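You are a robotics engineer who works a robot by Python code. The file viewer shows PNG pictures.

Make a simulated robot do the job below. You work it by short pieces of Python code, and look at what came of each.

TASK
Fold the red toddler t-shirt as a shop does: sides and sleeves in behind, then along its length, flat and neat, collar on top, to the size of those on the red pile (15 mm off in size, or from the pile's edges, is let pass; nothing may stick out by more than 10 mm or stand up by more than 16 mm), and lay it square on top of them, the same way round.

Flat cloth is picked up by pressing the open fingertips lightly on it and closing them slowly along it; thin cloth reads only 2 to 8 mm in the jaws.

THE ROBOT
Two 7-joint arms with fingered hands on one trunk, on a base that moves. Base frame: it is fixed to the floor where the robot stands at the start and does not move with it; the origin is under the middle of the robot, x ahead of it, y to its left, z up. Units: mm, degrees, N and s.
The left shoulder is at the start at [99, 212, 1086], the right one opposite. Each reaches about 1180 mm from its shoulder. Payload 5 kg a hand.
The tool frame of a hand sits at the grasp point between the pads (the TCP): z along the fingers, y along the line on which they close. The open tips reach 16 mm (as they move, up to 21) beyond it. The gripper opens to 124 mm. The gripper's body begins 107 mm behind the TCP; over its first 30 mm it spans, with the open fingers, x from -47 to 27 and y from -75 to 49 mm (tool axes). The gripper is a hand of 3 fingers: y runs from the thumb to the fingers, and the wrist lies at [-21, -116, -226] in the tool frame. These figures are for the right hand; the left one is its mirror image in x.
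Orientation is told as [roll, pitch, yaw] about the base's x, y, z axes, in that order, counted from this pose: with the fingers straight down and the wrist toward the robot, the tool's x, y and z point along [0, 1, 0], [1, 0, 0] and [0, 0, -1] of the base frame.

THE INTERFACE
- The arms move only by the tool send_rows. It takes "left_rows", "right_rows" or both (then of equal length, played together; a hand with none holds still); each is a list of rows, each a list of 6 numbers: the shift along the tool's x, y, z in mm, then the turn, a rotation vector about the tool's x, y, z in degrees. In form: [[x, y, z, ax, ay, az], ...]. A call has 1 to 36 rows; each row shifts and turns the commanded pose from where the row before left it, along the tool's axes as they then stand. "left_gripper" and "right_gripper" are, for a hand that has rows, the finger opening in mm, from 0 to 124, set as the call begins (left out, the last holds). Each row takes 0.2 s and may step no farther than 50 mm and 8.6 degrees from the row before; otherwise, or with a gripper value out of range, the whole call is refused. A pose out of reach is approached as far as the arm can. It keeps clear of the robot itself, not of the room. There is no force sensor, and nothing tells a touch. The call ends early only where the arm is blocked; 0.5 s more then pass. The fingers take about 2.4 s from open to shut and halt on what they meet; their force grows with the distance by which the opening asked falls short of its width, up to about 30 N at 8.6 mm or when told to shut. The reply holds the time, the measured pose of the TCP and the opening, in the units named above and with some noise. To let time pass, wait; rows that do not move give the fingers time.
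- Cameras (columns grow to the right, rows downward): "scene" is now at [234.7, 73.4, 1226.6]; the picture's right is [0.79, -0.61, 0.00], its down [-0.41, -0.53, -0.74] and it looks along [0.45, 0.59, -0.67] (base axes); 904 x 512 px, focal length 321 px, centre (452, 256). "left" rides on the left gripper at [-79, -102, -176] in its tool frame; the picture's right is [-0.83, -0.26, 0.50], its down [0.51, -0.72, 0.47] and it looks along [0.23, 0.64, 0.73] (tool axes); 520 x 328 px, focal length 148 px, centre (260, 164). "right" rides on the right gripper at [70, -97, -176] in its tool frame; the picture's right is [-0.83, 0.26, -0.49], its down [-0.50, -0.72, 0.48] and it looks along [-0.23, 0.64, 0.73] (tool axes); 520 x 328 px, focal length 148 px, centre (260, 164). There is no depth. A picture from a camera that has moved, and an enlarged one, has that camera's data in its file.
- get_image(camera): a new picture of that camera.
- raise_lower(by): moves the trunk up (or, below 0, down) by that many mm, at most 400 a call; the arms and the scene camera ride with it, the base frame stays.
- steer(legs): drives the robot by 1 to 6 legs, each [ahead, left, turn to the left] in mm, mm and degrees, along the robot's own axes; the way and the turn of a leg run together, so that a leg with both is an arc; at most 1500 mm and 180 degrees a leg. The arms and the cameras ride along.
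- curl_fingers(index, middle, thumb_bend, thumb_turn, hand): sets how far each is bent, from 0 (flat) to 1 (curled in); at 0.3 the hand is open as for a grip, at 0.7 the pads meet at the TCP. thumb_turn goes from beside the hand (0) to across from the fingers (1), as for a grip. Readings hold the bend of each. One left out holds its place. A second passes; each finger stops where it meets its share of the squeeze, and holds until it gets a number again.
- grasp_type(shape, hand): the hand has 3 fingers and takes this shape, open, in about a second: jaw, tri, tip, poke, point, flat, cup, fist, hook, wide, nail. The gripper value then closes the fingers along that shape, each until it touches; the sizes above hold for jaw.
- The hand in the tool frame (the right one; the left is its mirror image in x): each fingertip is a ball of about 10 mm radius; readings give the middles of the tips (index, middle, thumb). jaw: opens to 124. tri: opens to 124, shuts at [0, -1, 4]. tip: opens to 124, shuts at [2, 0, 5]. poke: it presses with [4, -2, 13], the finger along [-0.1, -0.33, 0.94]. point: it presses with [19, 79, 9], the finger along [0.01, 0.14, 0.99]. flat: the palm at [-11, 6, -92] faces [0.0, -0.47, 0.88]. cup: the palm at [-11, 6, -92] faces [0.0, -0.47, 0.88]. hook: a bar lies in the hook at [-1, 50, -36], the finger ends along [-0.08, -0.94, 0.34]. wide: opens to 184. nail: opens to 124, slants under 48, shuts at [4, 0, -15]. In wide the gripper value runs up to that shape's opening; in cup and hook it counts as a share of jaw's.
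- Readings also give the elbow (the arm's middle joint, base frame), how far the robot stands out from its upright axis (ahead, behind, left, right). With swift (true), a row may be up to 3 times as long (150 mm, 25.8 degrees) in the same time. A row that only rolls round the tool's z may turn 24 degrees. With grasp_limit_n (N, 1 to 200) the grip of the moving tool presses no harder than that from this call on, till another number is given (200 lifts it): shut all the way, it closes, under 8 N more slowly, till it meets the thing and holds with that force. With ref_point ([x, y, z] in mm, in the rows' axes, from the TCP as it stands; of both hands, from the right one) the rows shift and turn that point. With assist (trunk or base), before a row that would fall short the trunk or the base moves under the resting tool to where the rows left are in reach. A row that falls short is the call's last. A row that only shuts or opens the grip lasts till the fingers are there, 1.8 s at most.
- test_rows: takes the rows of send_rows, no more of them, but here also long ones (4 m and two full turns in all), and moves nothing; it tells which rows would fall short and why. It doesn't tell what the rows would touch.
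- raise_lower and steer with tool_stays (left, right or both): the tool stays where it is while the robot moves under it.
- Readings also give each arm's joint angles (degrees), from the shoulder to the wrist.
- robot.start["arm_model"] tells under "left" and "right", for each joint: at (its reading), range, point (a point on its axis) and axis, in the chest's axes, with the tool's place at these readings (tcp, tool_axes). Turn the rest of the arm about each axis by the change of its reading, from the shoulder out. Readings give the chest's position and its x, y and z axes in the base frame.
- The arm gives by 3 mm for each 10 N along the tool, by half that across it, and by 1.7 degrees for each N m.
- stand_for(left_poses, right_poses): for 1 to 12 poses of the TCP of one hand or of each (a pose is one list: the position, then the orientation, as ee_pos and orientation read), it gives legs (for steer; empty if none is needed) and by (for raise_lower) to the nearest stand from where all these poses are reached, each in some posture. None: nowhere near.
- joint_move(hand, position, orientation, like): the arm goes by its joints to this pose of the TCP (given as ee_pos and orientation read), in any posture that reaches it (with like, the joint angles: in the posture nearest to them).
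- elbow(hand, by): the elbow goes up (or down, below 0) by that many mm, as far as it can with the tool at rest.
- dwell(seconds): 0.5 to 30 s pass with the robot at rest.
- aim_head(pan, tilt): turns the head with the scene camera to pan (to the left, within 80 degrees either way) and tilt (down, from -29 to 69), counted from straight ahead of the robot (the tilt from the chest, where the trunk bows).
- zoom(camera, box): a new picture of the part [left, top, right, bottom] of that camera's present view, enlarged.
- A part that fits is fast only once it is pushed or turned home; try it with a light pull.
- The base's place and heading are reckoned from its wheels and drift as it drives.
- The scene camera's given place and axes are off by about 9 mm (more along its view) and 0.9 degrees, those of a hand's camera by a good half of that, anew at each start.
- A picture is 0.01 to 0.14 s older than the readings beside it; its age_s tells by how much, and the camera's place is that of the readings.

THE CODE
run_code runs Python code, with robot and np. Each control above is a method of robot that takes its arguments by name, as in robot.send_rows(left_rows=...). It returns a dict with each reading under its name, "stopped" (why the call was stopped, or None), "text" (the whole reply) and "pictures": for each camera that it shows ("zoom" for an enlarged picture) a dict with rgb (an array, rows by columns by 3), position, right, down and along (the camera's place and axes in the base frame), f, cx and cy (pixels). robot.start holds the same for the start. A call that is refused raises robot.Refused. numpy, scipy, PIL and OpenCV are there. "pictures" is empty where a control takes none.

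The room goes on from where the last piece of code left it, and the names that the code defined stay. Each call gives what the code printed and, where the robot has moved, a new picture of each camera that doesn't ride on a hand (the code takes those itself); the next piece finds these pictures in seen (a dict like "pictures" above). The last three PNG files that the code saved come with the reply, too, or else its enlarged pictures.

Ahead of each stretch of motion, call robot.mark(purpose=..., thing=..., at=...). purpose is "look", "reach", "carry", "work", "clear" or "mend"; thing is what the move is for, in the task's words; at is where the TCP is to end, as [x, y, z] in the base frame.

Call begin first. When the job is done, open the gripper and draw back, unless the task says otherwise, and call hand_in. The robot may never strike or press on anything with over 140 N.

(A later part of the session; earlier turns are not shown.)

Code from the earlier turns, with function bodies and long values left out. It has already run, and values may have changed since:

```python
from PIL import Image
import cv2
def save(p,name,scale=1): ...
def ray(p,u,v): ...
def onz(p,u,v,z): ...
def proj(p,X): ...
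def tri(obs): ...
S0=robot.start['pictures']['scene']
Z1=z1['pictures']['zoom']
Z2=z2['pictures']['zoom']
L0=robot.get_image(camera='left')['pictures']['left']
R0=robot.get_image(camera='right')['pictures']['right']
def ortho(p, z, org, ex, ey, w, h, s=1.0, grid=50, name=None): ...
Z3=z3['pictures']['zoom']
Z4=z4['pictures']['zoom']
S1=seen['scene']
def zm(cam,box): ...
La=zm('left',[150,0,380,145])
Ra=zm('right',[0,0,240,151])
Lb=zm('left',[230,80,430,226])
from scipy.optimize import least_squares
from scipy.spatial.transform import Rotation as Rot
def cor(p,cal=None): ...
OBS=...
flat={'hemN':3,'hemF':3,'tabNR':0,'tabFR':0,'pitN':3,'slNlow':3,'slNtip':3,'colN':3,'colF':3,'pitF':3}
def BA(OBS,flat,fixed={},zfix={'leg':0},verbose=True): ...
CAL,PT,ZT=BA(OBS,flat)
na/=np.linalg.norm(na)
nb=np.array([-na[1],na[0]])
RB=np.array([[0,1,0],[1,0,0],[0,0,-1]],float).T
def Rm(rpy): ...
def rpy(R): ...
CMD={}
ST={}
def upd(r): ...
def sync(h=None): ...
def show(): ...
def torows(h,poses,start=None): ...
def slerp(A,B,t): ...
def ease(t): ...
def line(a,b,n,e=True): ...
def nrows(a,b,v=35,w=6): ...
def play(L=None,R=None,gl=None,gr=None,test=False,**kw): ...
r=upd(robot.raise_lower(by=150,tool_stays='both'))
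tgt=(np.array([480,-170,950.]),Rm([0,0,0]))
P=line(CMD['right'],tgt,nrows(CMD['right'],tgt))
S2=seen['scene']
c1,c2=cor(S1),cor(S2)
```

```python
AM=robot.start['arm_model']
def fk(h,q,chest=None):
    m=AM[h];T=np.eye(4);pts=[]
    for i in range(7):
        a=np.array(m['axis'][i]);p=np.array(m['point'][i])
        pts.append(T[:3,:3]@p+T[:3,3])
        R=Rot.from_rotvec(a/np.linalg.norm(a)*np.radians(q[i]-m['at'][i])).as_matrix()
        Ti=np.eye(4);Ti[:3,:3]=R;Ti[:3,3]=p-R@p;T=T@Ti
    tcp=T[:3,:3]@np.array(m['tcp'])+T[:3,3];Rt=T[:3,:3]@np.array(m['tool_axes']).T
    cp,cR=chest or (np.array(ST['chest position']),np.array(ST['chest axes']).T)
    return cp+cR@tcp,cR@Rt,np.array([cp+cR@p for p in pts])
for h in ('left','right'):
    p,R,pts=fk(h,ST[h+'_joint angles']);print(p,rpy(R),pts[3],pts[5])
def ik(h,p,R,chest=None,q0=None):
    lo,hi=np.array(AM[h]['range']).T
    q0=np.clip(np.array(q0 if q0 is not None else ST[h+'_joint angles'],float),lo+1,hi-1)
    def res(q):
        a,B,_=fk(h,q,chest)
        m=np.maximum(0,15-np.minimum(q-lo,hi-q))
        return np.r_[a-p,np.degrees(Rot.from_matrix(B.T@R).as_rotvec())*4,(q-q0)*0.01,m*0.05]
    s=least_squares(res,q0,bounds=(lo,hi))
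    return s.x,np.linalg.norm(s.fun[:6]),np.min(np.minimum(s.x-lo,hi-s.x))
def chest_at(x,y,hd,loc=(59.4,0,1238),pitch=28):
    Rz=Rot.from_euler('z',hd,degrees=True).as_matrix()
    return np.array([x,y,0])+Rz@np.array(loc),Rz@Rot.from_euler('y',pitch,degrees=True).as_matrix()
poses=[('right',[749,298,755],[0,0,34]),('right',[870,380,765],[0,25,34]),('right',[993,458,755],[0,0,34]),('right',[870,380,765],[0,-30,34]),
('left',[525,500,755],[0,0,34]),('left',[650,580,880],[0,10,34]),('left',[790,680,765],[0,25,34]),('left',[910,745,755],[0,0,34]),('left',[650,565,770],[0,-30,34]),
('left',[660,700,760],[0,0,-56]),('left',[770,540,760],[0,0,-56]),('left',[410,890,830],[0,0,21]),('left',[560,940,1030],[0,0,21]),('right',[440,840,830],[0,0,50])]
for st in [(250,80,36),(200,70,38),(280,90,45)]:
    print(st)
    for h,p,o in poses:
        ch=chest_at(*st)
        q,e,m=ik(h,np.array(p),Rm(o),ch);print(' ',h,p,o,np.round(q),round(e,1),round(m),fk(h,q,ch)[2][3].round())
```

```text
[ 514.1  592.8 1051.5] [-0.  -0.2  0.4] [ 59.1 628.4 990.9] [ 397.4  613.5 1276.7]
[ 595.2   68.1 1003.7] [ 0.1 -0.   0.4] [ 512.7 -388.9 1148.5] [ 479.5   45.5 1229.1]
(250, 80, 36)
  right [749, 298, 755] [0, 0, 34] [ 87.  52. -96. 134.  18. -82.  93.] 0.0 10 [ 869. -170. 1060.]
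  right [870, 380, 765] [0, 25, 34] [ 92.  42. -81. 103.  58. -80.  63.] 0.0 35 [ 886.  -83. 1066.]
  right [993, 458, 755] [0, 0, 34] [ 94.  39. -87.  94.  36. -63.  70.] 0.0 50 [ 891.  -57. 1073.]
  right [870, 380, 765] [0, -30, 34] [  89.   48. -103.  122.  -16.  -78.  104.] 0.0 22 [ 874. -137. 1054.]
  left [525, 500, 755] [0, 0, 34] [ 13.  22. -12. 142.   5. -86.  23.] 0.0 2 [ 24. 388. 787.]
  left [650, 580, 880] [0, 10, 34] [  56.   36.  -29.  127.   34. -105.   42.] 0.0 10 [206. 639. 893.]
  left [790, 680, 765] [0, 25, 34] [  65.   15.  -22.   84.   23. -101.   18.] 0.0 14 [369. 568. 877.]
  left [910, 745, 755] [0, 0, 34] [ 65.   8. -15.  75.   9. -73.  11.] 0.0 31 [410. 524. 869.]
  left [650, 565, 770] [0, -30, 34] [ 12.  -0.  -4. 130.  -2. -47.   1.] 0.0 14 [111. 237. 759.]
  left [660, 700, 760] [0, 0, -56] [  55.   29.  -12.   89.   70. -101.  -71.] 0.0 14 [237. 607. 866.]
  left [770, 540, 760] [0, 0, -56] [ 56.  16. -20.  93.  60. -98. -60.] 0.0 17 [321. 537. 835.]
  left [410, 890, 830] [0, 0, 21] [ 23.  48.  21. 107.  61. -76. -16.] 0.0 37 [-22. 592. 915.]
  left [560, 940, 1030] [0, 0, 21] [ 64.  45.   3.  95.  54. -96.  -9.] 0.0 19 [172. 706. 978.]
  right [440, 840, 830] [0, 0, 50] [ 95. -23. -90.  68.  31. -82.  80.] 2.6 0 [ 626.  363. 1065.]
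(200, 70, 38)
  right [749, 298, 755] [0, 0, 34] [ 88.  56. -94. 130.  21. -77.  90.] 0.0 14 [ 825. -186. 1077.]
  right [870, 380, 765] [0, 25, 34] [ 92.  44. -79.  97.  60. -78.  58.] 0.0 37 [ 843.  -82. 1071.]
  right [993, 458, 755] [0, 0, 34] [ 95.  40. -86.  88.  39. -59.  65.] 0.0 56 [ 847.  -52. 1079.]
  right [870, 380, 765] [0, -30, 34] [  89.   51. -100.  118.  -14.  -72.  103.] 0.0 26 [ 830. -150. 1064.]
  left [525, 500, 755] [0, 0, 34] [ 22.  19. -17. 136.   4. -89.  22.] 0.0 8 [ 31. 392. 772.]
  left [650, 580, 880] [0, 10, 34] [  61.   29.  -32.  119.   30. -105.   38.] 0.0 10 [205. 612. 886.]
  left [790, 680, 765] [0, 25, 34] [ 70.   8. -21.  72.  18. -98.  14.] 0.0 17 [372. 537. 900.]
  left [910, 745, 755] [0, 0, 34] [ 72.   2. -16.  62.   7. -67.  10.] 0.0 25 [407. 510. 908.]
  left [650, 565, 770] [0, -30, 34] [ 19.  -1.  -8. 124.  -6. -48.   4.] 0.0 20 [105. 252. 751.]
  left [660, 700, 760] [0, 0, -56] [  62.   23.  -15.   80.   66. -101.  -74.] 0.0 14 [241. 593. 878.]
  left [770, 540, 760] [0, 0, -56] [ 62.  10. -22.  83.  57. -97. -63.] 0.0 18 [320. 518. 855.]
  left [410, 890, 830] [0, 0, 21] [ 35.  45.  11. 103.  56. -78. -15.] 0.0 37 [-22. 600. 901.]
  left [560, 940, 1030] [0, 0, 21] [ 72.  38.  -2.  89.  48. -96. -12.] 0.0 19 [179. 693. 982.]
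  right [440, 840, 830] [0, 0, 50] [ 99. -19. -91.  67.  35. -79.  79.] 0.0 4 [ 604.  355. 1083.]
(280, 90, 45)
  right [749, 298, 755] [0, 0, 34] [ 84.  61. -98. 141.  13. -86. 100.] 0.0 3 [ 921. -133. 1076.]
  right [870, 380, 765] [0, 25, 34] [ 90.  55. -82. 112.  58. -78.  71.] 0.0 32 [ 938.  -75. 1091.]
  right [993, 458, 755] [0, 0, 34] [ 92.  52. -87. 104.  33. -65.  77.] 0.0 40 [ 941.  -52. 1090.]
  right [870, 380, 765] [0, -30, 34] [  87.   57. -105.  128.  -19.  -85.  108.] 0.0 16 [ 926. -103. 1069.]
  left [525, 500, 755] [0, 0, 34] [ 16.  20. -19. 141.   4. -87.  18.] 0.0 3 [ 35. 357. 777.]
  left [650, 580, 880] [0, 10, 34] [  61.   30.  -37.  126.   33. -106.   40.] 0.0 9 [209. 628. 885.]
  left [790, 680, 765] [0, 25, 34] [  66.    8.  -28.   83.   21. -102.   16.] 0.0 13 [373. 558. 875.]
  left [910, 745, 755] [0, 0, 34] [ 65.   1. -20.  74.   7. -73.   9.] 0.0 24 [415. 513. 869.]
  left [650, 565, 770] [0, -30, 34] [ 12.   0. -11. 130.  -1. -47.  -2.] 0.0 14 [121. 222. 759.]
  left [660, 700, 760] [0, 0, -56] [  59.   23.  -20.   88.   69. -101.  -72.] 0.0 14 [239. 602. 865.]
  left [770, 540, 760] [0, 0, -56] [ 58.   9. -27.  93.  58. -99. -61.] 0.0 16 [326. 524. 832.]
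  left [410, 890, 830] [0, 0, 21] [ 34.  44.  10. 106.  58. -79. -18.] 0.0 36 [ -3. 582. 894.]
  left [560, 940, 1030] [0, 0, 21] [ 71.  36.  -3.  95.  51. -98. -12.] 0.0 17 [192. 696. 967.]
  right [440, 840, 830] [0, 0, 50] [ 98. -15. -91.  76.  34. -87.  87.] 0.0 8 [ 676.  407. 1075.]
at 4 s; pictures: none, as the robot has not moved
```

```python
robot.mark(purpose='reach',thing='red toddler t-shirt',at=[790,250,900])
tgt=(np.array([590,-240,900.]),Rm([0,0,-6]))
P=line(CMD['right'],tgt,nrows(CMD['right'],tgt))
t=play(R=P,test=True)
if 'fall short' not in t['text']:
    play(R=P,gr=40);show()
```

```text
every row is in reach
right fingertips at the last pose, as now bent (base frame): [[661.0, -239.0, 897.0], [660.0, -263.0, 896.0], [518.0, -233.0, 899.0]]
left [513.7, 592.7, 1051.6] [0.0, -0.2, 0.3] w 123.7 err [0.  0.2 0.5] q [18.1, 57.3, 44.2, 120.8, 67.4, -94.8, 6.4] elb [59.0, 628.0, 991.8] tips [[-8.2, 70.8, 4.3], [16.7, 71.9, 5.4], [-0.5, -72.4, 2.2]]
right [589.5, -240.1, 900.7] [0.1, 0.0, -6.0] w 40.1 err [-0.5 -0.1  0.7] q [94.6, 68.2, -80.3, 135.9, 39.4, -78.1, 77.8] elb [269.0, -643.0, 1151.9] tips [[7.9, 29.8, 5.2], [-14.6, 29.4, 4.8], [0.1, -31.3, 4.2]]
t 6.9 stopped None base [-2.9, -1.6, 0.3] chest [56.2, 0.2, 1239.7]
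at 7 s; pictures: scene
```

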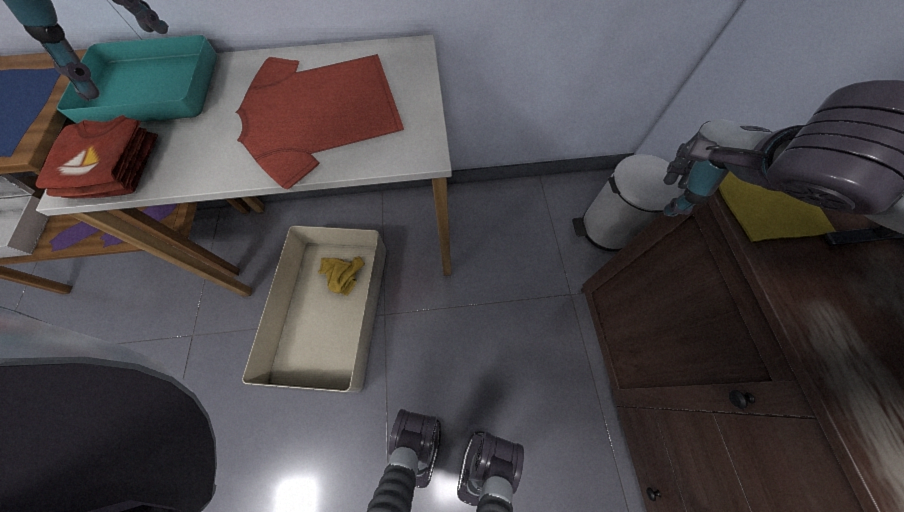

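```python
S3=seen['scene'];S3['cam']='scene'
def pic(cam):
    p=robot.get_image(camera=cam)['pictures'][cam];p['cam']=cam;return p
def zm(cam,box):
    p=robot.zoom(camera=cam,box=[int(b) for b in box])['pictures']['zoom'];p['cam']=cam;return p
robot.mark(purpose='reach',thing='red toddler t-shirt',at=[790,250,900])
r=upd(robot.steer(legs=[[188,-8,40]]));sync();show()
r=upd(robot.aim_head(pan=12,tilt=48));sync()
```

```text
left [188.6, 839.4, 1052.4] [0.0, -0.2, 40.3] w 123.7 err [0. 0. 0.] q [18.1, 57.3, 44.2, 120.8, 67.4, -94.8, 6.4] elb [-182.0, 575.0, 991.8] tips [[-8.2, 70.8, 4.3], [16.7, 71.9, 5.4], [-0.5, -72.4, 2.2]]
right [781.2, 250.1, 901.4] [0.0, 0.0, 34.0] w 40.1 err [0. 0. 0.] q [94.6, 68.2, -80.3, 135.9, 39.4, -78.2, 77.8] elb [794.8, -263.1, 1152.0] tips [[7.9, 29.8, 5.2], [-14.6, 29.4, 4.8], [0.1, -31.3, 4.2]]
t 9.3 stopped None base [178.8, 55.1, 39.8] chest [218.0, 91.3, 1239.7]
at 10 s; pictures: scene
```

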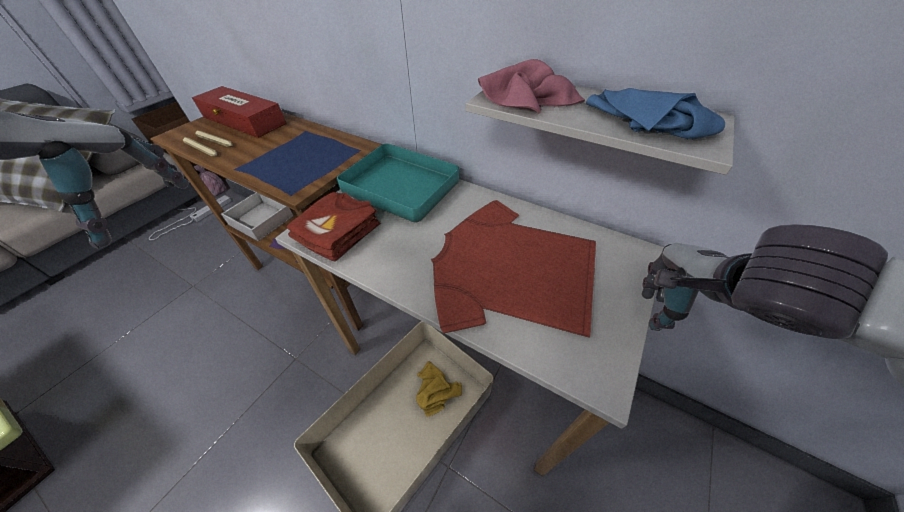

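```python
S4=seen['scene'];S4['cam']='scene'
A1=zm('scene',[400,190,670,343])
A2=zm('scene',[260,180,410,265])
L1=pic('left');R1=pic('right')
save(A1,'a.png');save(A2,'b.png')
Image.fromarray(np.vstack([cv2.resize(L1['rgb'],None,fx=2,fy=2,interpolation=cv2.INTER_CUBIC),cv2.resize(R1['rgb'],None,fx=2,fy=2,interpolation=cv2.INTER_CUBIC)])).save('c.png')
```

```text
at 10 s; pictures: a.png, b.png, c.png
```

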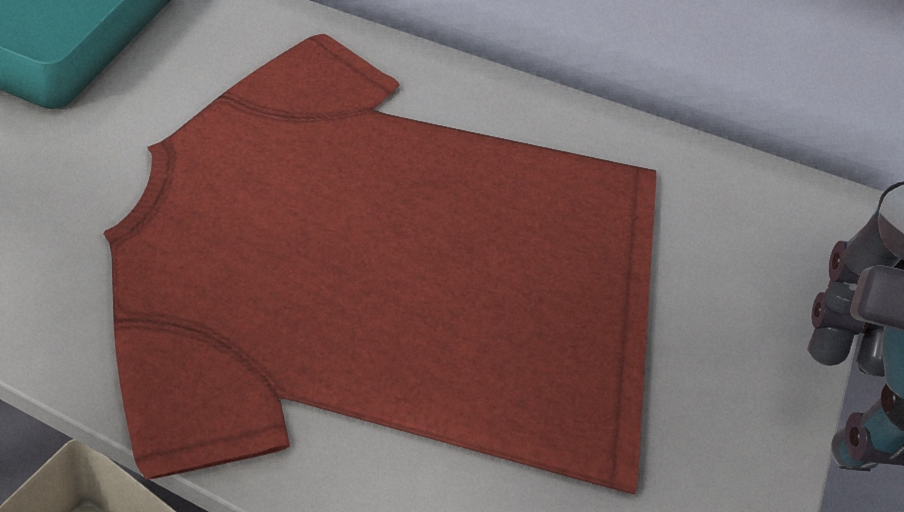

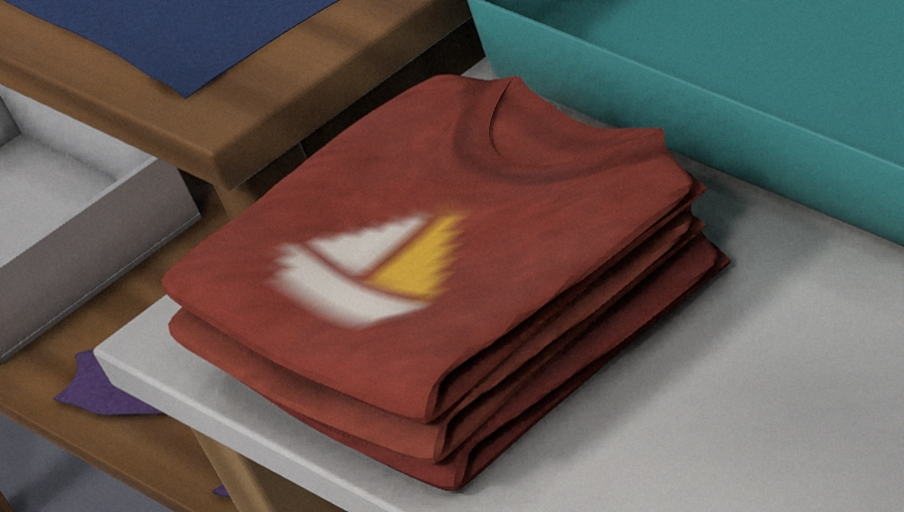

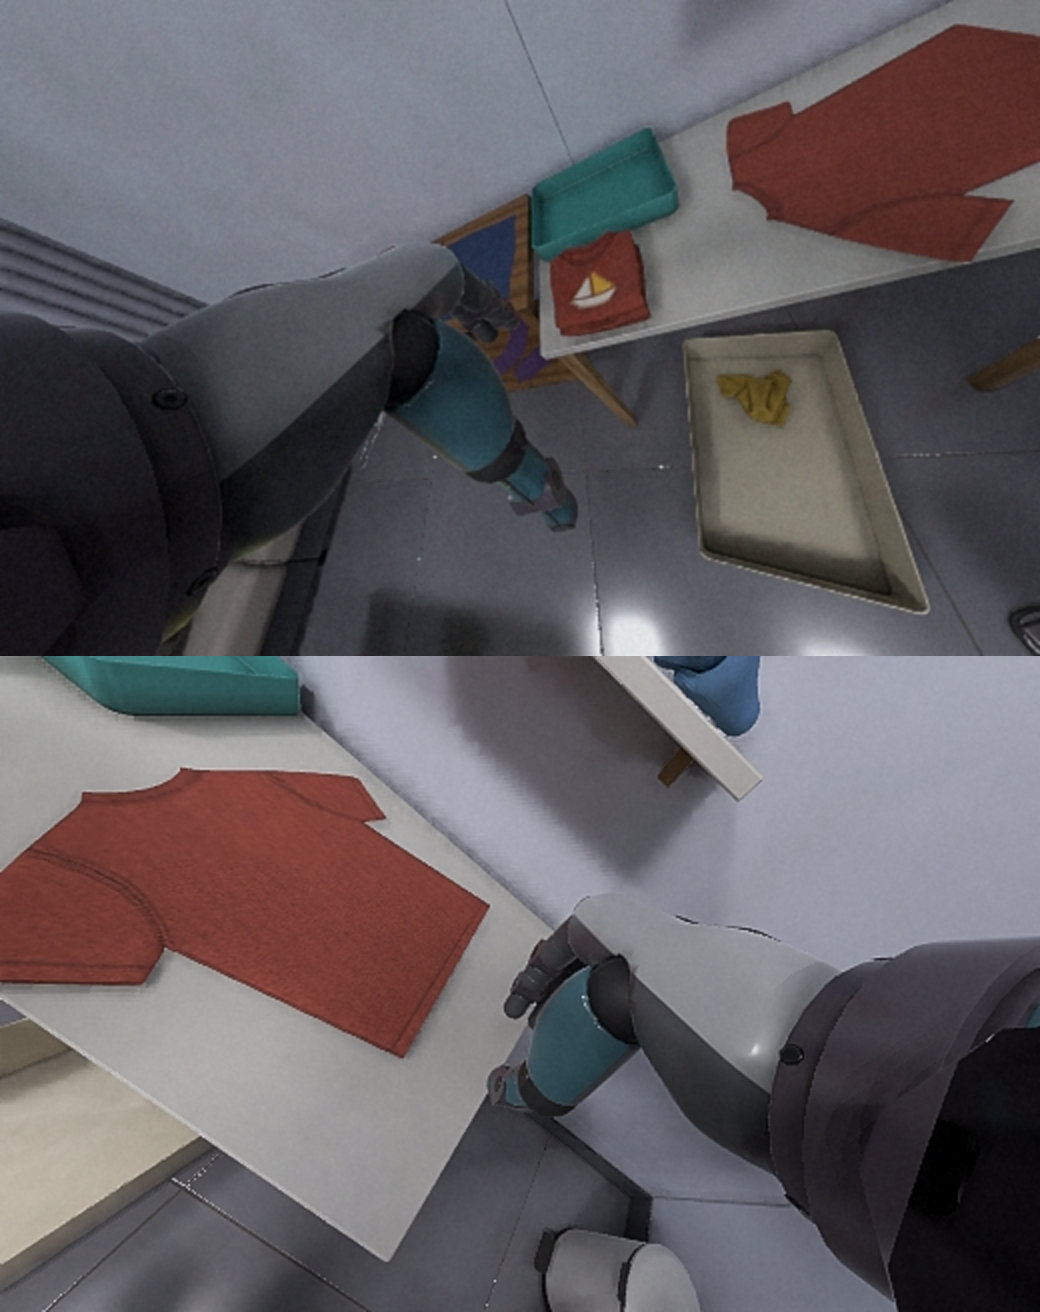

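```python
Lp=zm('left',[255,105,360,180])
Ls=zm('left',[350,0,520,140])
Rs=zm('right',[0,40,270,210])
for p,n in ((Lp,'a'),(Ls,'b'),(Rs,'c')): save(p,n+'.png',2);print(p['rgb'].shape,p['f'])
```

```text
(328, 520, 3) 648.4
(328, 520, 3) 347.3
(328, 520, 3) 285.5
at 10 s; pictures: a.png, b.png, c.png
```

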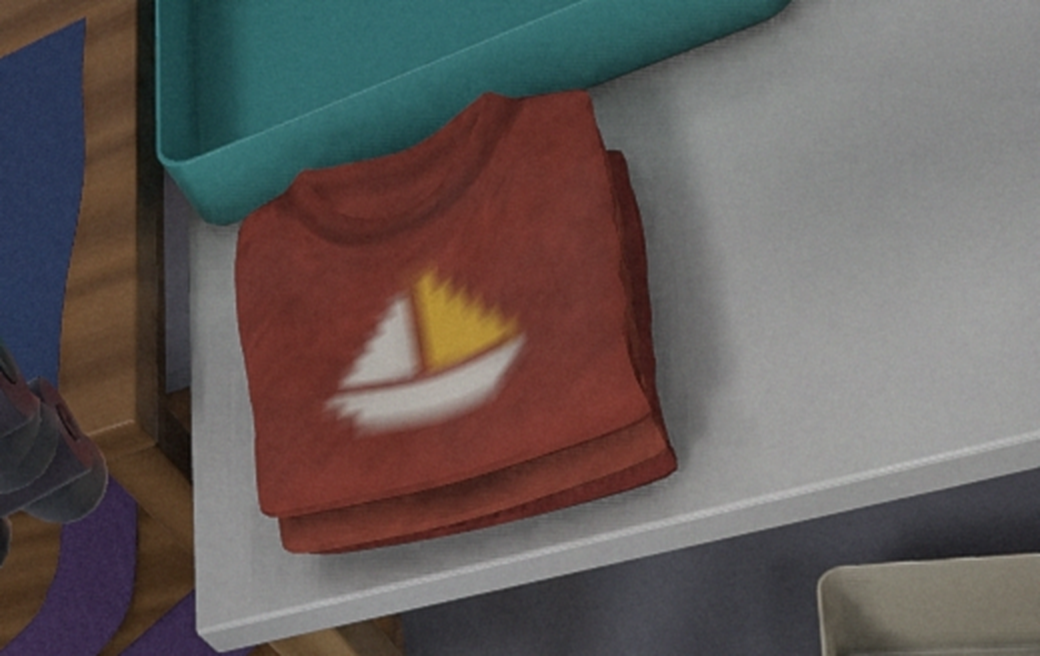

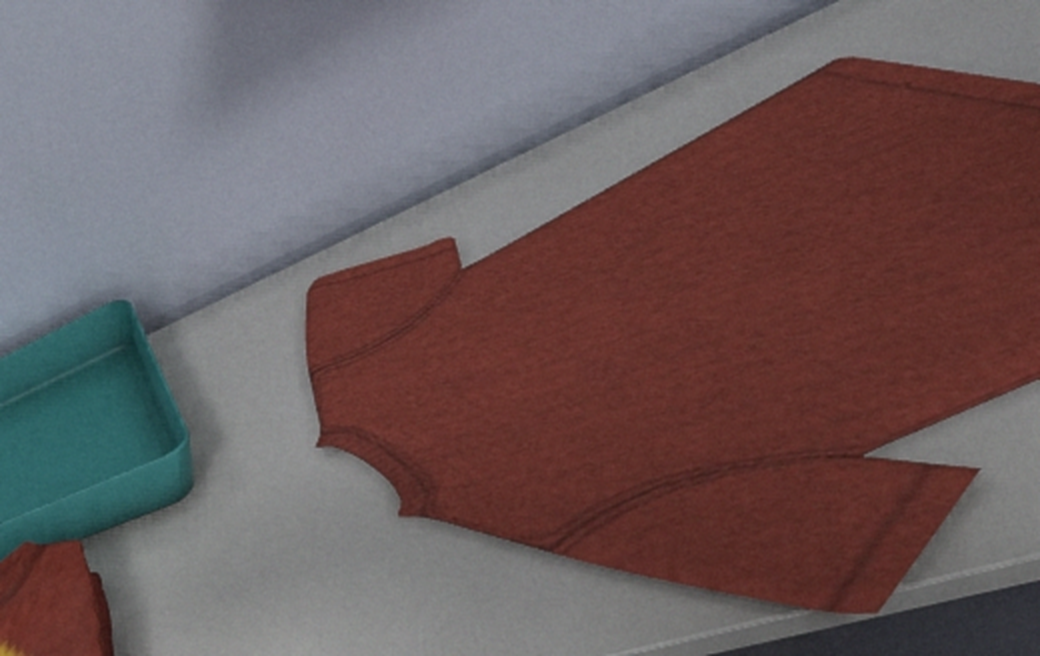

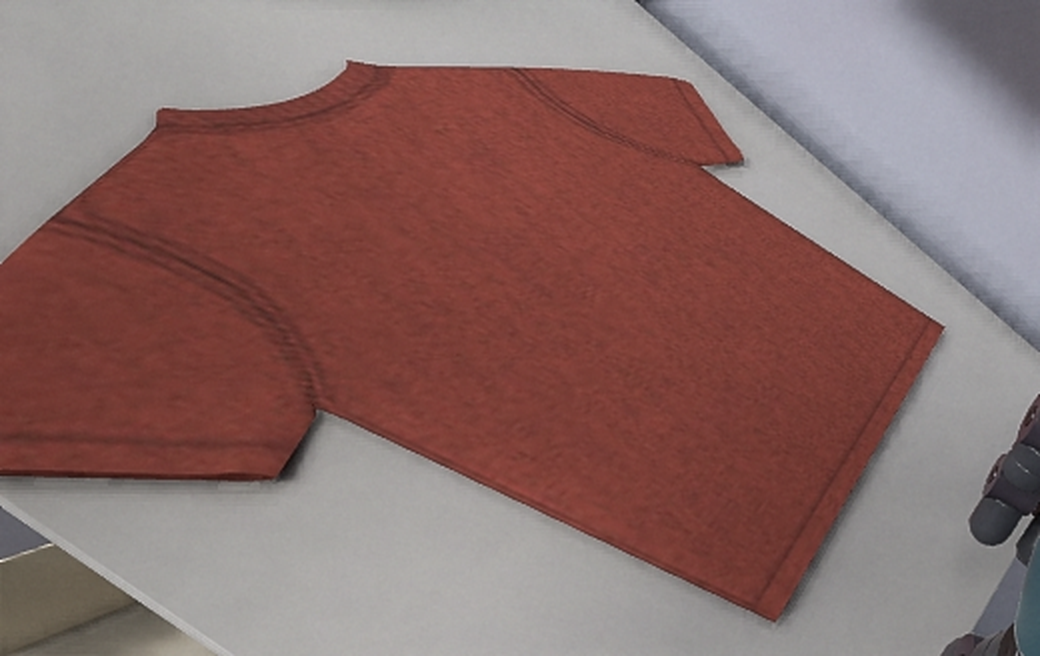

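```python
for p in (S0,S1,Z1,Z2,Z3,Z4,L0,La,Lb,R0,Ra,S2,S3): p['stand']=0
def tipw(h,i): 
    return np.array(ST[h+'_ee_pos'])+Rm(ST[h+'_orientation'])@np.array(ST[h+'_fingertips'][i])
def cor(p,cal=None):
    cal=cal or CAL
    c=cal[p['cam']]
    R=np.stack([p['right'],p['down'],p['along']],1).astype(float)
    U,_,Vt=np.linalg.svd(R);R=U@Vt
    R2=R@Rot.from_rotvec(np.radians(c[3:])).as_matrix()
    pos=np.array(p['position'])+R@c[:3]
    if p.get('stand')==0 and 'st0' in cal:
        s=cal['st0'];Rz=Rot.from_euler('z',s[2],degrees=True).as_matrix();pos=Rz@pos+[s[0],s[1],0];R2=Rz@R2
    q=dict(p);q['position']=pos;q['right'],q['down'],q['along']=R2.T
    return q
def BA(OBS,flat,fixed={},zfix={'leg':0},verbose=True,zt=None):
    names=list(OBS);N=22
    X0=np.concatenate([np.zeros(21),[748]]+[tri(OBS[n])[0] if n not in fixed else fixed[n][0] for n in names])
    def mk(x): return {'scene':x[0:6],'left':x[6:12],'right':x[12:18],'st0':x[18:21]}
    def res(x):
        cal=mk(x)
        out=[x[0:3]/np.array([5,5,8]),x[3:6]/0.6,x[6:9]/4,x[9:12]/0.5,x[12:15]/4,x[15:18]/0.5,x[18:21]/np.array([8,8,1.])]
        if zt: out.append([(x[21]-zt)/1.0])
        cc={}
        for i,n in enumerate(names):
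            P=x[N+3*i:N+3+3*i]
            for p,u,v in OBS[n]:
                if id(p) not in cc: cc[id(p)]=cor(p,cal)
                sig=max(1.0,p['f']*0.002)
                out.append((proj(cc[id(p)],P)-[u,v])/sig)
            if n in flat: out.append([(P[2]-x[21]-flat[n])/1.5])
            if n in zfix: out.append([(P[2]-zfix[n])/3])
            if n in fixed: out.append((P-fixed[n][0])/fixed[n][1])
        return np.concatenate(out)
    s=least_squares(res,X0,loss='soft_l1',f_scale=2)
    x=s.x;cal=mk(x)
    pts={n:x[N+3*i:N+3+3*i] for i,n in enumerate(names)}
    if verbose:
        print('cost',s.cost,'table',x[21]);print({k:np.round(v,2).tolist() for k,v in cal.items()})
        for n in names: print(n,pts[n],[np.round(proj(cor(p,cal),pts[n])-[u,v],1).tolist() for p,u,v in OBS[n]])
    return cal,pts,x[21]
def add(n,*o): OBS.setdefault(n,[]).extend(o)
add('hemN',(A1,637,492),(Rs,388,311));add('hemF',(A1,657,170),(Rs,472.5,163.5),(Ls,420,28.5))
add('pitN',(A1,281,399),(Rs,158,204),(Ls,432,228));add('pitF',(A1,374,110),(Rs,350.5,83),(Ls,231,134))
add('slNlow',(A1,290,446),(Rs,139,239),(Ls,490,234.5));add('slNtip',(A1,144,477),(Ls,439,306))
add('colN',(A1,104,233),(Rs,79,54),(Ls,199,258));add('colF',(A1,148,148),(Rs,173,30),(Ls,158,223))
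add('slFtip',(A1,322,34),(Rs,343,39.5),(Ls,155.5,141),(Z1,310,77));add('slFlow',(A1,400,85),(Rs,372,81),(Ls,227,119),(Z1,380,110))
add('tabNR',(S4,627,422),(R1,194,300));add('tabNL',(A2,95,352),(Lp,99,316.5),(Z2,131,366))
add('shR_b',(S4,724,173),(R1,369.5,72));add('shR_t',(S4,732,166),(R1,381,61.5));add('leg',(S4,541,476))
add('pcolR',(A2,661,128),(Lp,243,46.5),(Z2,601,201));add('pcolL',(A2,517,76),(Lp,150.5,85.5),(Z2,484,172))
add('pNR',(A2,430,421),(Lp,325.5,207),(Z2,404,378));add('pNL',(A2,163,283),(Lp,131,257),(Z2,191,292))
add('pFR',(A2,692,183),(Lp,293.5,46),(Z2,622,232));add('pbNR',(A2,460,489),(Lp,338.5,234),(Z2,425,448))
add('pbFR',(A2,731,262),(Lp,311.5,76),(Z2,652,309));add('sail',(A2,372,287),(Lp,216,185),(Z2,354,290))
flat.update(slFtip=3,slFlow=3,tabNL=0)
add('ri',(A1,829,346));FIX={'ri':(tipw('right',0),3.0)}
CAL,PT,ZT=BA(OBS,flat,FIX)
print([proj(cor(A1),tipw('right',i)) for i in range(3)])
```

```text
cost 62.0847619686826 table 745.9746364094083
{'scene': [-1.62, -0.33, 7.25, -0.13, -1.0, 0.5], 'left': [1.49, 0.34, -2.33, -0.07, 0.33, -0.08], 'right': [1.16, 1.77, -13.86, -0.41, 0.3, 0.56], 'st0': [3.95, 0.65, 0.4]}
hemN [754.5 304.1 749. ] [[1.3, -0.7], [0.2, 0.8], [-0.9, 0.9], [1.6, -0.9], [-0.5, 0.1], [0.1, -0.4]]
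hemF [1000.9  466.5  749.5] [[1.6, 0.6], [0.4, -0.0], [0.3, 0.2], [-0.5, -1.7], [-0.8, 0.9], [-0.2, -0.1], [-0.2, 0.5]]
tabNR [667.4 163.  745.4] [[1.6, -0.4], [-1.0, 0.9], [-0.1, 0.1], [-0.7, -2.6], [-0.5, 1.6], [0.1, 1.8]]
tabFR [1120.4  342.5  746.6] [[0.5, 1.6], [-1.1, -0.4], [-0.4, 0.5]]
pitN [626.6 494.7 748.5] [[-1.5, -0.3], [1.2, 0.3], [-0.2, -0.1], [-0.3, 0.1], [-1.1, -1.9], [0.7, 0.4], [0.1, -0.4]]
slNlow [607.  462.3 749.3] [[0.9, -1.0], [-1.0, 0.4], [-0.3, -0.6], [1.0, 0.5], [0.4, -0.1], [-0.0, 0.4], [0.3, 0.5]]
slNtip [519.7 502.6 749.9] [[-1.5, -0.8], [1.3, -1.4], [-0.2, 0.9], [1.6, -0.3], [-0.6, 0.3]]
colN [619.9 689.7 748.3] [[0.2, -1.3], [-1.3, 1.0], [0.2, 0.7], [0.6, -0.9], [-0.2, 0.5], [0.6, -0.7]]
colF [701.6 742.8 748.7] [[-0.5, 0.2], [-0.6, 2.3], [0.6, -0.2], [0.3, -0.5], [0.3, -0.3], [0.8, -0.3]]
pitF [878.4 660.5 748.5] [[-2.2, 0.4], [0.5, -0.5], [1.4, 0.5], [-1.2, -0.7], [-0.3, -0.6], [0.3, -0.4]]
shR_b [ 945.8  303.7 1065.9] [[-0.5, -1.2], [0.2, 0.5], [0.5, 0.0], [0.7, 0.8], [-0.5, -0.6]]
shR_t [ 949.   303.7 1081.1] [[0.6, 0.8], [0.5, -0.0], [-0.4, -1.3], [-0.2, -0.2]]
shL_t [ 768.7  739.6 1083. ] [[-0.3, 0.4], [-0.1, -0.2]]
leg [675.4 194.   -1.7] [[-0.4, -0.3], [0.7, 0.3], [6.3, -1.4], [-0.1, -1.3], [-2.3, -2.7]]
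bkt [737.3 514.8 153.4] [[0.0, 0.7], [0.7, -0.1], [-1.1, -0.4]]
slFtip [914.3 763.2 748.7] [[-0.9, -0.5], [0.3, 0.4], [0.3, -0.3], [-1.4, -0.4]]
slFlow [917.5 666.6 749.4] [[0.3, 0.6], [0.1, -1.1], [-0.1, 0.4], [1.4, 1.9]]
tabNL [ 328.  1024.6  746. ] [[-0.1, 0.8], [-0.1, -0.2], [-0.2, 0.2]]
pcolR [586.2 937.1 799. ] [[0.2, 3.2], [-0.3, -0.6], [-0.6, -0.0]]
pcolL [ 551.4 1020.8  797.1] [[-0.7, 2.5], [-0.3, -0.3], [0.5, -0.4]]
pNR [424.9 838.2 789.8] [[0.2, 1.6], [-0.1, -0.6], [-1.4, 1.0]]
pNL [365.6 979.6 798.6] [[0.2, 2.9], [-0.2, -0.4], [-0.5, -0.4]]
pFR [576.8 889.7 801.7] [[-1.0, 3.0], [-0.2, -0.3], [1.0, -0.9]]
pbNR [424.5 835.5 749.9] [[0.0, 1.3], [-0.1, -0.4], [-0.7, 0.4]]
pbFR [584.7 885.6 753.3] [[-0.6, 0.8], [-0.0, 0.2], [1.1, -1.2]]
sail [436.4 923.4 798.8] [[-3.5, -2.6], [0.2, 0.4], [3.4, 0.6]]
ri [803.7 273.4 896.7] [[-0.5, 0.1]]
[array([824.2, 347. ]), array([871.3, 357.9]), array([850.9, 448. ])]
at 10 s; pictures: none, as the robot has not moved
```

```python
def plan(p,z,O,ex,xr,yr,s=3,grid=20,lab=True):
    # plan view: image right = ex, image up = ey (ex turned +90 deg); coordinates relative to O
    ex=np.array(ex,float)[:2];ey=np.array([-ex[1],ex[0]]);O=np.array(O,float)[:2]
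    im=ortho(cor(p),z,O+ex*xr[0]+ey*yr[1],ex,ey,xr[1]-xr[0],yr[1]-yr[0],s)
    im=np.clip(im.astype(float)*1.35,0,255).astype(np.uint8)
    if grid:
        ov=im.copy()
        for x in range(int(np.ceil(xr[0]/grid))*grid,xr[1]+1,grid):
            c=int(round((x-xr[0])*s));cv2.line(ov,(c,0),(c,im.shape[0]),(0,255,255),1)
        for y in range(int(np.ceil(yr[0]/grid))*grid,yr[1]+1,grid):
            r_=int(round((yr[1]-y)*s));cv2.line(ov,(0,r_),(im.shape[1],r_),(0,255,255),1)
        im=cv2.addWeighted(im,0.8,ov,0.2,0)
        st=grid*(1 if grid*s>=40 else 2)
        for x in range(int(np.ceil(xr[0]/st))*st,xr[1]+1,st): cv2.putText(im,str(x),(int((x-xr[0])*s)+2,12),0,0.4,(255,255,0))
        for y in range(int(np.ceil(yr[0]/st))*st,yr[1]+1,st): cv2.putText(im,str(y),(2,int((yr[1]-y)*s)-2),0,0.4,(255,255,0))
    return im
# pile frame: x to the right, y toward the collar
d=(PT['pNR']-PT['pNL'])[:2];d2=(PT['pcolR']-PT['pcolL'])[:2];print(np.linalg.norm(d),np.degrees(np.arctan2(d[1],d[0])),np.linalg.norm(d2),np.degrees(np.arctan2(d2[1],d2[0])))
PO=(PT['pNR']+PT['pNL'])[:2]/2;d3=(PT['pcolR']+PT['pcolL'])[:2]/2-PO;print(np.linalg.norm(d3),np.degrees(np.arctan2(d3[1],d3[0])))
pe=np.array([np.cos(np.radians(-68)),np.sin(np.radians(-68))])
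Image.fromarray(np.hstack([plan(p,796,PO,pe,(-120,120),(-40,220),2.4) for p in (Lp,A2)])).save('a.png')
# shirt frame: x from collar toward hem (right), y away from the robot
hm=(PT['hemN']+PT['hemF'])[:2]/2;cm=(PT['colN']+PT['colF'])[:2]/2
SX=(hm-cm)/np.linalg.norm(hm-cm);SY=np.array([-SX[1],SX[0]]);SO=cm.copy()
YAW=np.degrees(np.arctan2(SY[1],SY[0]));print('yaw',YAW,SO)
def s2w(x,y,z): return np.r_[SO+SX*x+SY*y,z]
def w2s(P): P=np.array(P);return np.r_[(P[:2]-SO)@SX,(P[:2]-SO)@SY,P[2]]
for n in ['hemN','hemF','pitN','pitF','slNlow','slFlow','slNtip','slFtip','colN','colF','tabNR','tabNL','tabFR','shR_b','shL_t']: print(n,w2s(PT[n]))
Image.fromarray(plan(A1,749,SO,SX,(-60,460),(-280,280),1.8)).save('b.png')
```

```text
153.29361548061308 -67.26173013378472 90.66815511853466 -67.37836689004149
187.12844797442858 21.96642412785668
yaw 33.24181204460082 [660.8 716.3]
hemN [ 396.1 -147.6  749. ]
hemF [395.3 147.6 749.5]
pitN [ 166.6 -150.   748.5]
pitF [166.  151.4 748.5]
slNlow [ 182.9 -184.2  749.3]
slFlow [182.3 187.5 749.4]
slNtip [ 101.4 -235.1  749.9]
slFtip [ 99.7 237.7 748.7]
colN [ -0.2 -48.8 748.3]
colF [  0.2  48.8 748.7]
tabNR [ 466.3 -297.7  745.4]
tabNL [-440.3 -109.3  746. ]
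tabFR [564.6 179.5 746.6]
shR_b [ 501.3   12.2 1065.9]
shL_t [  39.7  103.1 1083. ]
at 10 s; pictures: a.png, b.png
```

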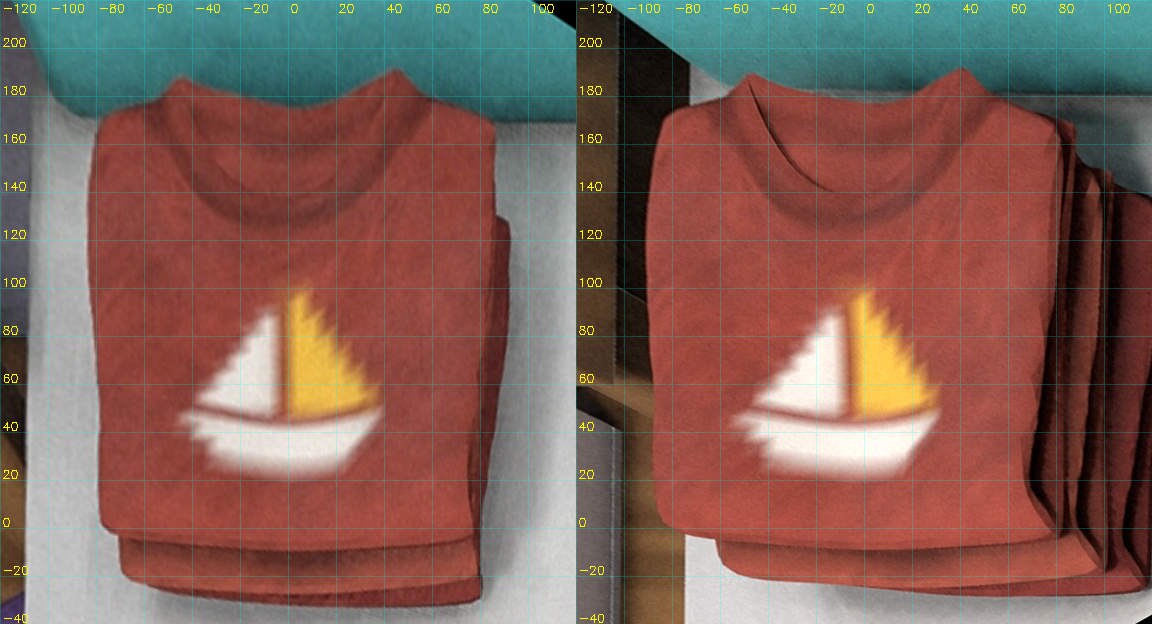

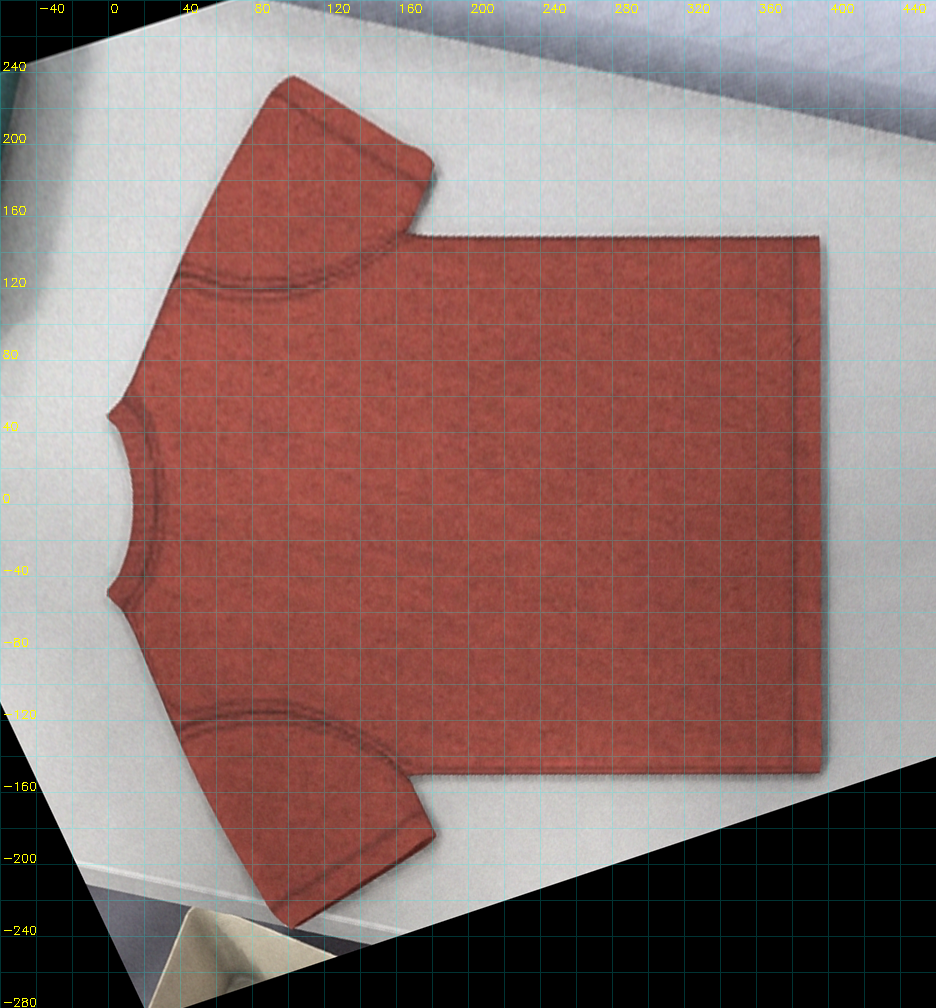

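```python
def SR(pitch=0,yaw=0,roll=0):
    # orientation in the shirt frame
    return Rot.from_euler('z',YAW+yaw,degrees=True).as_matrix()@Rot.from_euler('xy',[roll,pitch],degrees=True).as_matrix()@RB
def SP(x,y,z,pitch=0,yaw=0,roll=0): return (s2w(x,y,z),SR(pitch,yaw,roll))
def spline(keys,n,e=True):
    # smooth path through key poses, even in length
    from scipy.interpolate import PchipInterpolator
    P=np.array([k[0] for k in keys],float)
    d=[max(np.linalg.norm(P[i+1]-P[i]),4*np.degrees(Rot.from_matrix(keys[i][1].T@keys[i+1][1]).magnitude()),1e-3) for i in range(len(keys)-1)]
    s=np.r_[0,np.cumsum(d)];s/=s[-1]
    f=PchipInterpolator(s,P);out=[]
    for k in range(1,n+1):
        t=ease(k/n) if e else k/n
        i=min(np.searchsorted(s,t,side='right')-1,len(keys)-2)
        out.append((f(t),slerp(keys[i][1],keys[i+1][1],(t-s[i])/(s[i+1]-s[i]))))
    return out
Lg=SP(124,-199.5,785);Rg=SP(370,-127.5,785)
PL=spline([CMD['left'],SP(90,-210,850),Lg],20);PR=spline([CMD['right'],SP(378,-130,830),Rg],20)
t=play(PL,PR,test=True)
if 'fall short' not in t['text']:
    robot.mark(purpose='reach',thing='near sleeve and hem of the red toddler t-shirt',at=Lg[0].round().tolist())
    play(PL,PR,gl=30,gr=30);show()
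    print([w2s(tipw(h,i)) for h in ('left','right') for i in range(3)])
    Lc=zm('left',[200,140,360,241]);Rc=zm('right',[160,140,320,241]);B1=zm('scene',[380,200,680,370])
    Image.fromarray(np.hstack([Lc['rgb'],Rc['rgb']])).resize((1560,492),Image.LANCZOS).save('a.png');save(B1,'b.png')
```

```text
every row is in reach
left fingertips at the last pose, as now bent (base frame): [[626.0, 534.0, 781.0], [613.0, 556.0, 780.0], [501.0, 463.0, 783.0]]
right fingertips at the last pose, as now bent (base frame): [[777.0, 359.0, 780.0], [790.0, 340.0, 780.0], [730.0, 319.0, 781.0]]
left [562.0, 503.4, 785.4] [0.1, 0.1, 33.2] w 28.5 err [0.1 0.2 0.4] q [47.2, 35.4, -41.0, 129.2, 15.2, -89.0, 46.0] elb [52.9, 566.0, 857.9] tips [[-8.2, 24.8, 5.4], [15.0, 25.2, 4.1], [-0.5, -26.1, 3.5]]
right [756.4, 336.6, 785.2] [0.1, 0.2, 33.5] w 29.8 err [-0.6 -0.3  0.2] q [87.6, 53.4, -85.7, 125.2, 26.7, -78.6, 84.9] elb [809.8, -161.2, 1072.9] tips [[8.1, 24.0, 4.7], [-16.3, 25.4, 4.4], [0.3, -26.0, 2.9]]
t 14.9 stopped None base [179.2, 55.4, 39.9] chest [219.2, 92.4, 1239.1]
[array([ 132.1, -174.5,  779.9]), array([ 108.9, -174.1,  781.3]), array([ 124.4, -225.4,  781.9]), array([ 361.8, -104.2,  780.4]), array([ 386.2, -102.7,  780.7]), array([ 369.8, -154.2,  782.4])]
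at 15 s; pictures: scene, a.png, b.png
```

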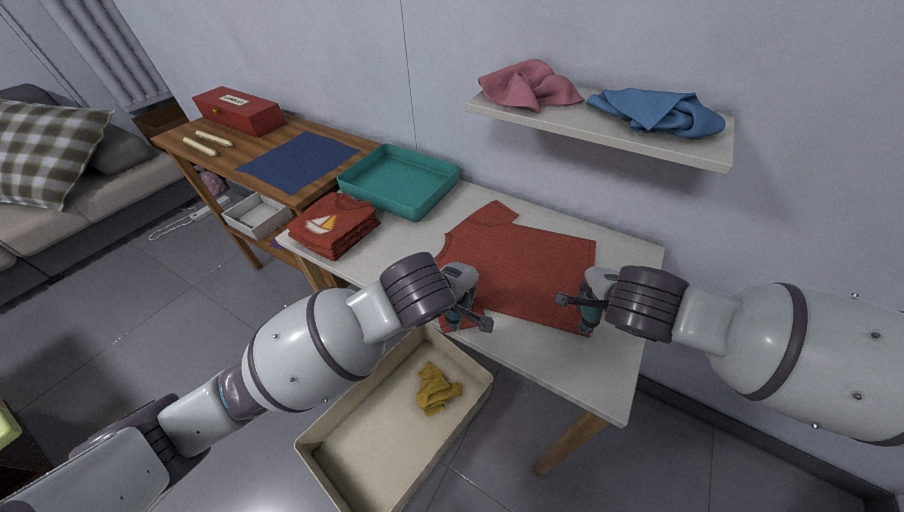

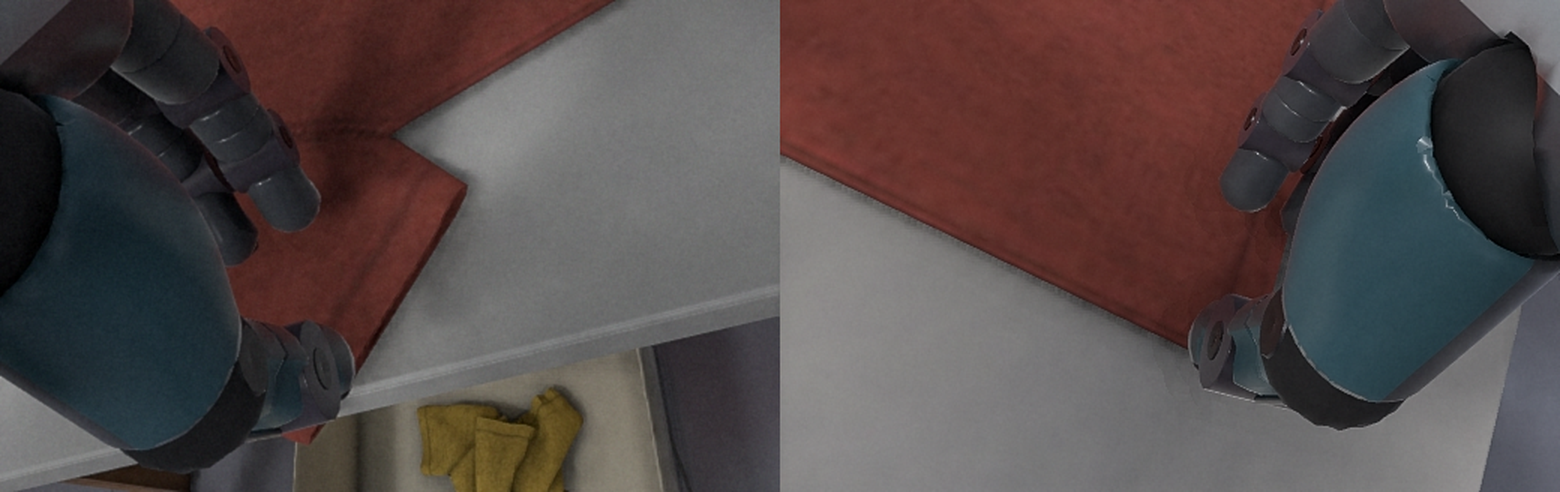

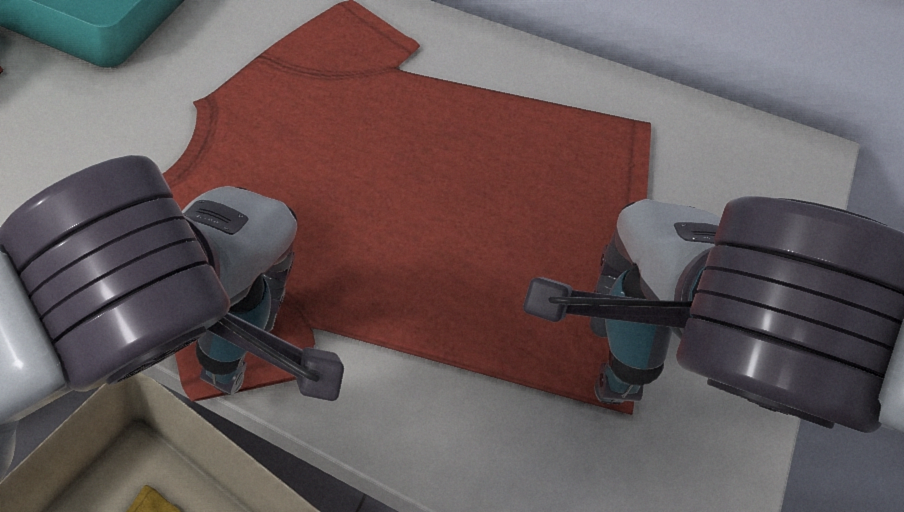

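```python
print('L idx',proj(cor(Lc),tipw('left',0))*1.5,proj(Lc,tipw('left',0))*1.5,' mid',proj(cor(Lc),tipw('left',1))*1.5)
print('R idx',proj(cor(Rc),tipw('right',0))*1.5+[780,0],proj(Rc,tipw('right',0))*1.5+[780,0])
for n,uv in dict(pit=(394,135),low=(468,186),tip=(310,445),e=(610,3)).items(): print(n,w2s(onz(cor(Lc),uv[0]/1.5,uv[1]/1.5,749)))
for uv in [(782,156),(1185,346)]: print(w2s(onz(cor(Rc),(uv[0]-780)/1.5,uv[1]/1.5,748)))
Lf=pic('left');Rf=pic('right')
Image.fromarray(np.vstack([np.hstack([plan(p,749,SO,SX,(60,440),(-260,-60),2) for p in (Lf,Rf)])])).save('a.png')
```

```text
L idx [266.2 201.5] [275.  204.3]  mid [204.6 233.8]
R idx [1240.9  184.1] [1246.3  199.5]
pit [ 172.8 -155.4  749. ]
low [ 187.  -187.1  749. ]
tip [ 109.6 -237.3  749. ]
e [ 255.2 -153.8  749. ]
[ 243.  -148.4  748. ]
[ 372.1 -147.3  748. ]
at 15 s; pictures: a.png
```

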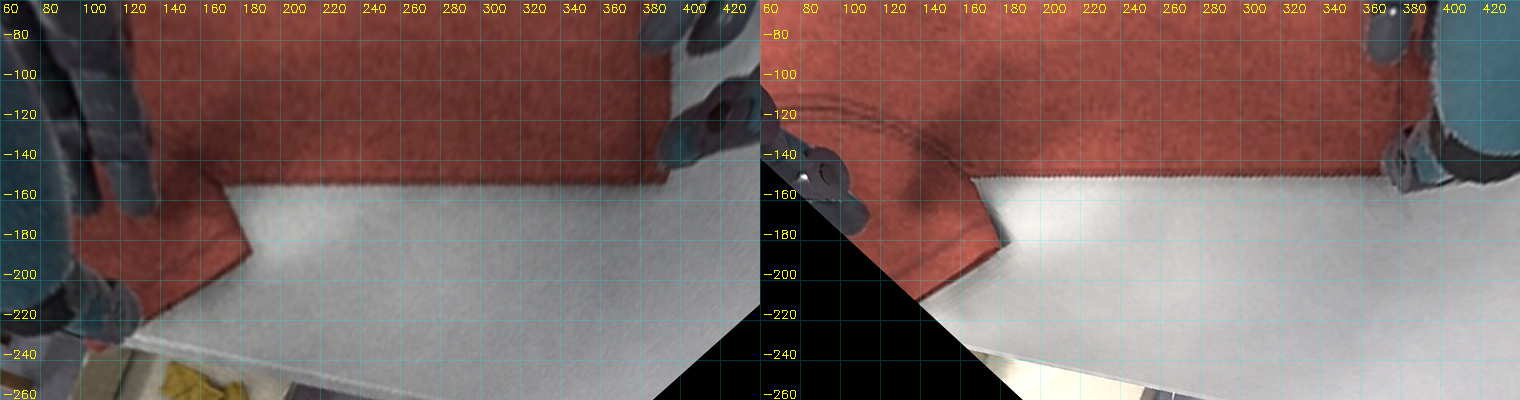

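```python
def zerr(h): return ST[h+'_ee_pos'][2]-CMD[h][0][2]
def brief():
    for h in ('left','right'):
        print(h,'cmd',w2s(CMD[h][0]),'err',w2s(ST[h+'_ee_pos'])-w2s(CMD[h][0]),'ori',np.array(ST[h+'_orientation'])-rpy(CMD[h][1]),'w',ST[h+'_width'],'tips',ST[h+'_fingertips'])
robot.mark(purpose='reach',thing='near sleeve and hem of the red toddler t-shirt',at=s2w(124,-199.5,762).round().tolist())
play(line(CMD['left'],SP(124,-199.5,767,-4),4),line(CMD['right'],SP(368,-128,767,-4),4));brief()
play([SP(124,-199.5,764,-4)],[SP(368,-128,764,-4)]);brief()
```

```text
left cmd [ 124.  -199.5  767. ] err [ 0.3 -0.2  0.1] ori [-0.1 -0.   0.1] w 28.5 tips [[-8.2, 24.8, 5.4], [15.0, 25.2, 4.1], [-0.5, -26.1, 3.5]]
right cmd [ 368. -128.  767.] err [-0.5 -0.6  0.6] ori [0.1 0.1 0.2] w 30.0 tips [[8.1, 24.0, 4.7], [-16.3, 25.4, 4.4], [0.3, -26.0, 2.9]]
left cmd [ 124.  -199.5  764. ] err [0.1 0.3 0.5] ori [-0.1 -0.1  0.1] w 28.5 tips [[-8.2, 24.8, 5.4], [15.0, 25.2, 4.1], [-0.5, -26.1, 3.5]]
right cmd [ 368. -128.  764.] err [-0.4 -0.4  0.4] ori [0.1 0.1 0.2] w 30.0 tips [[8.1, 24.0, 4.7], [-16.3, 25.4, 4.4], [0.3, -26.0, 2.9]]
at 17 s; pictures: scene
```

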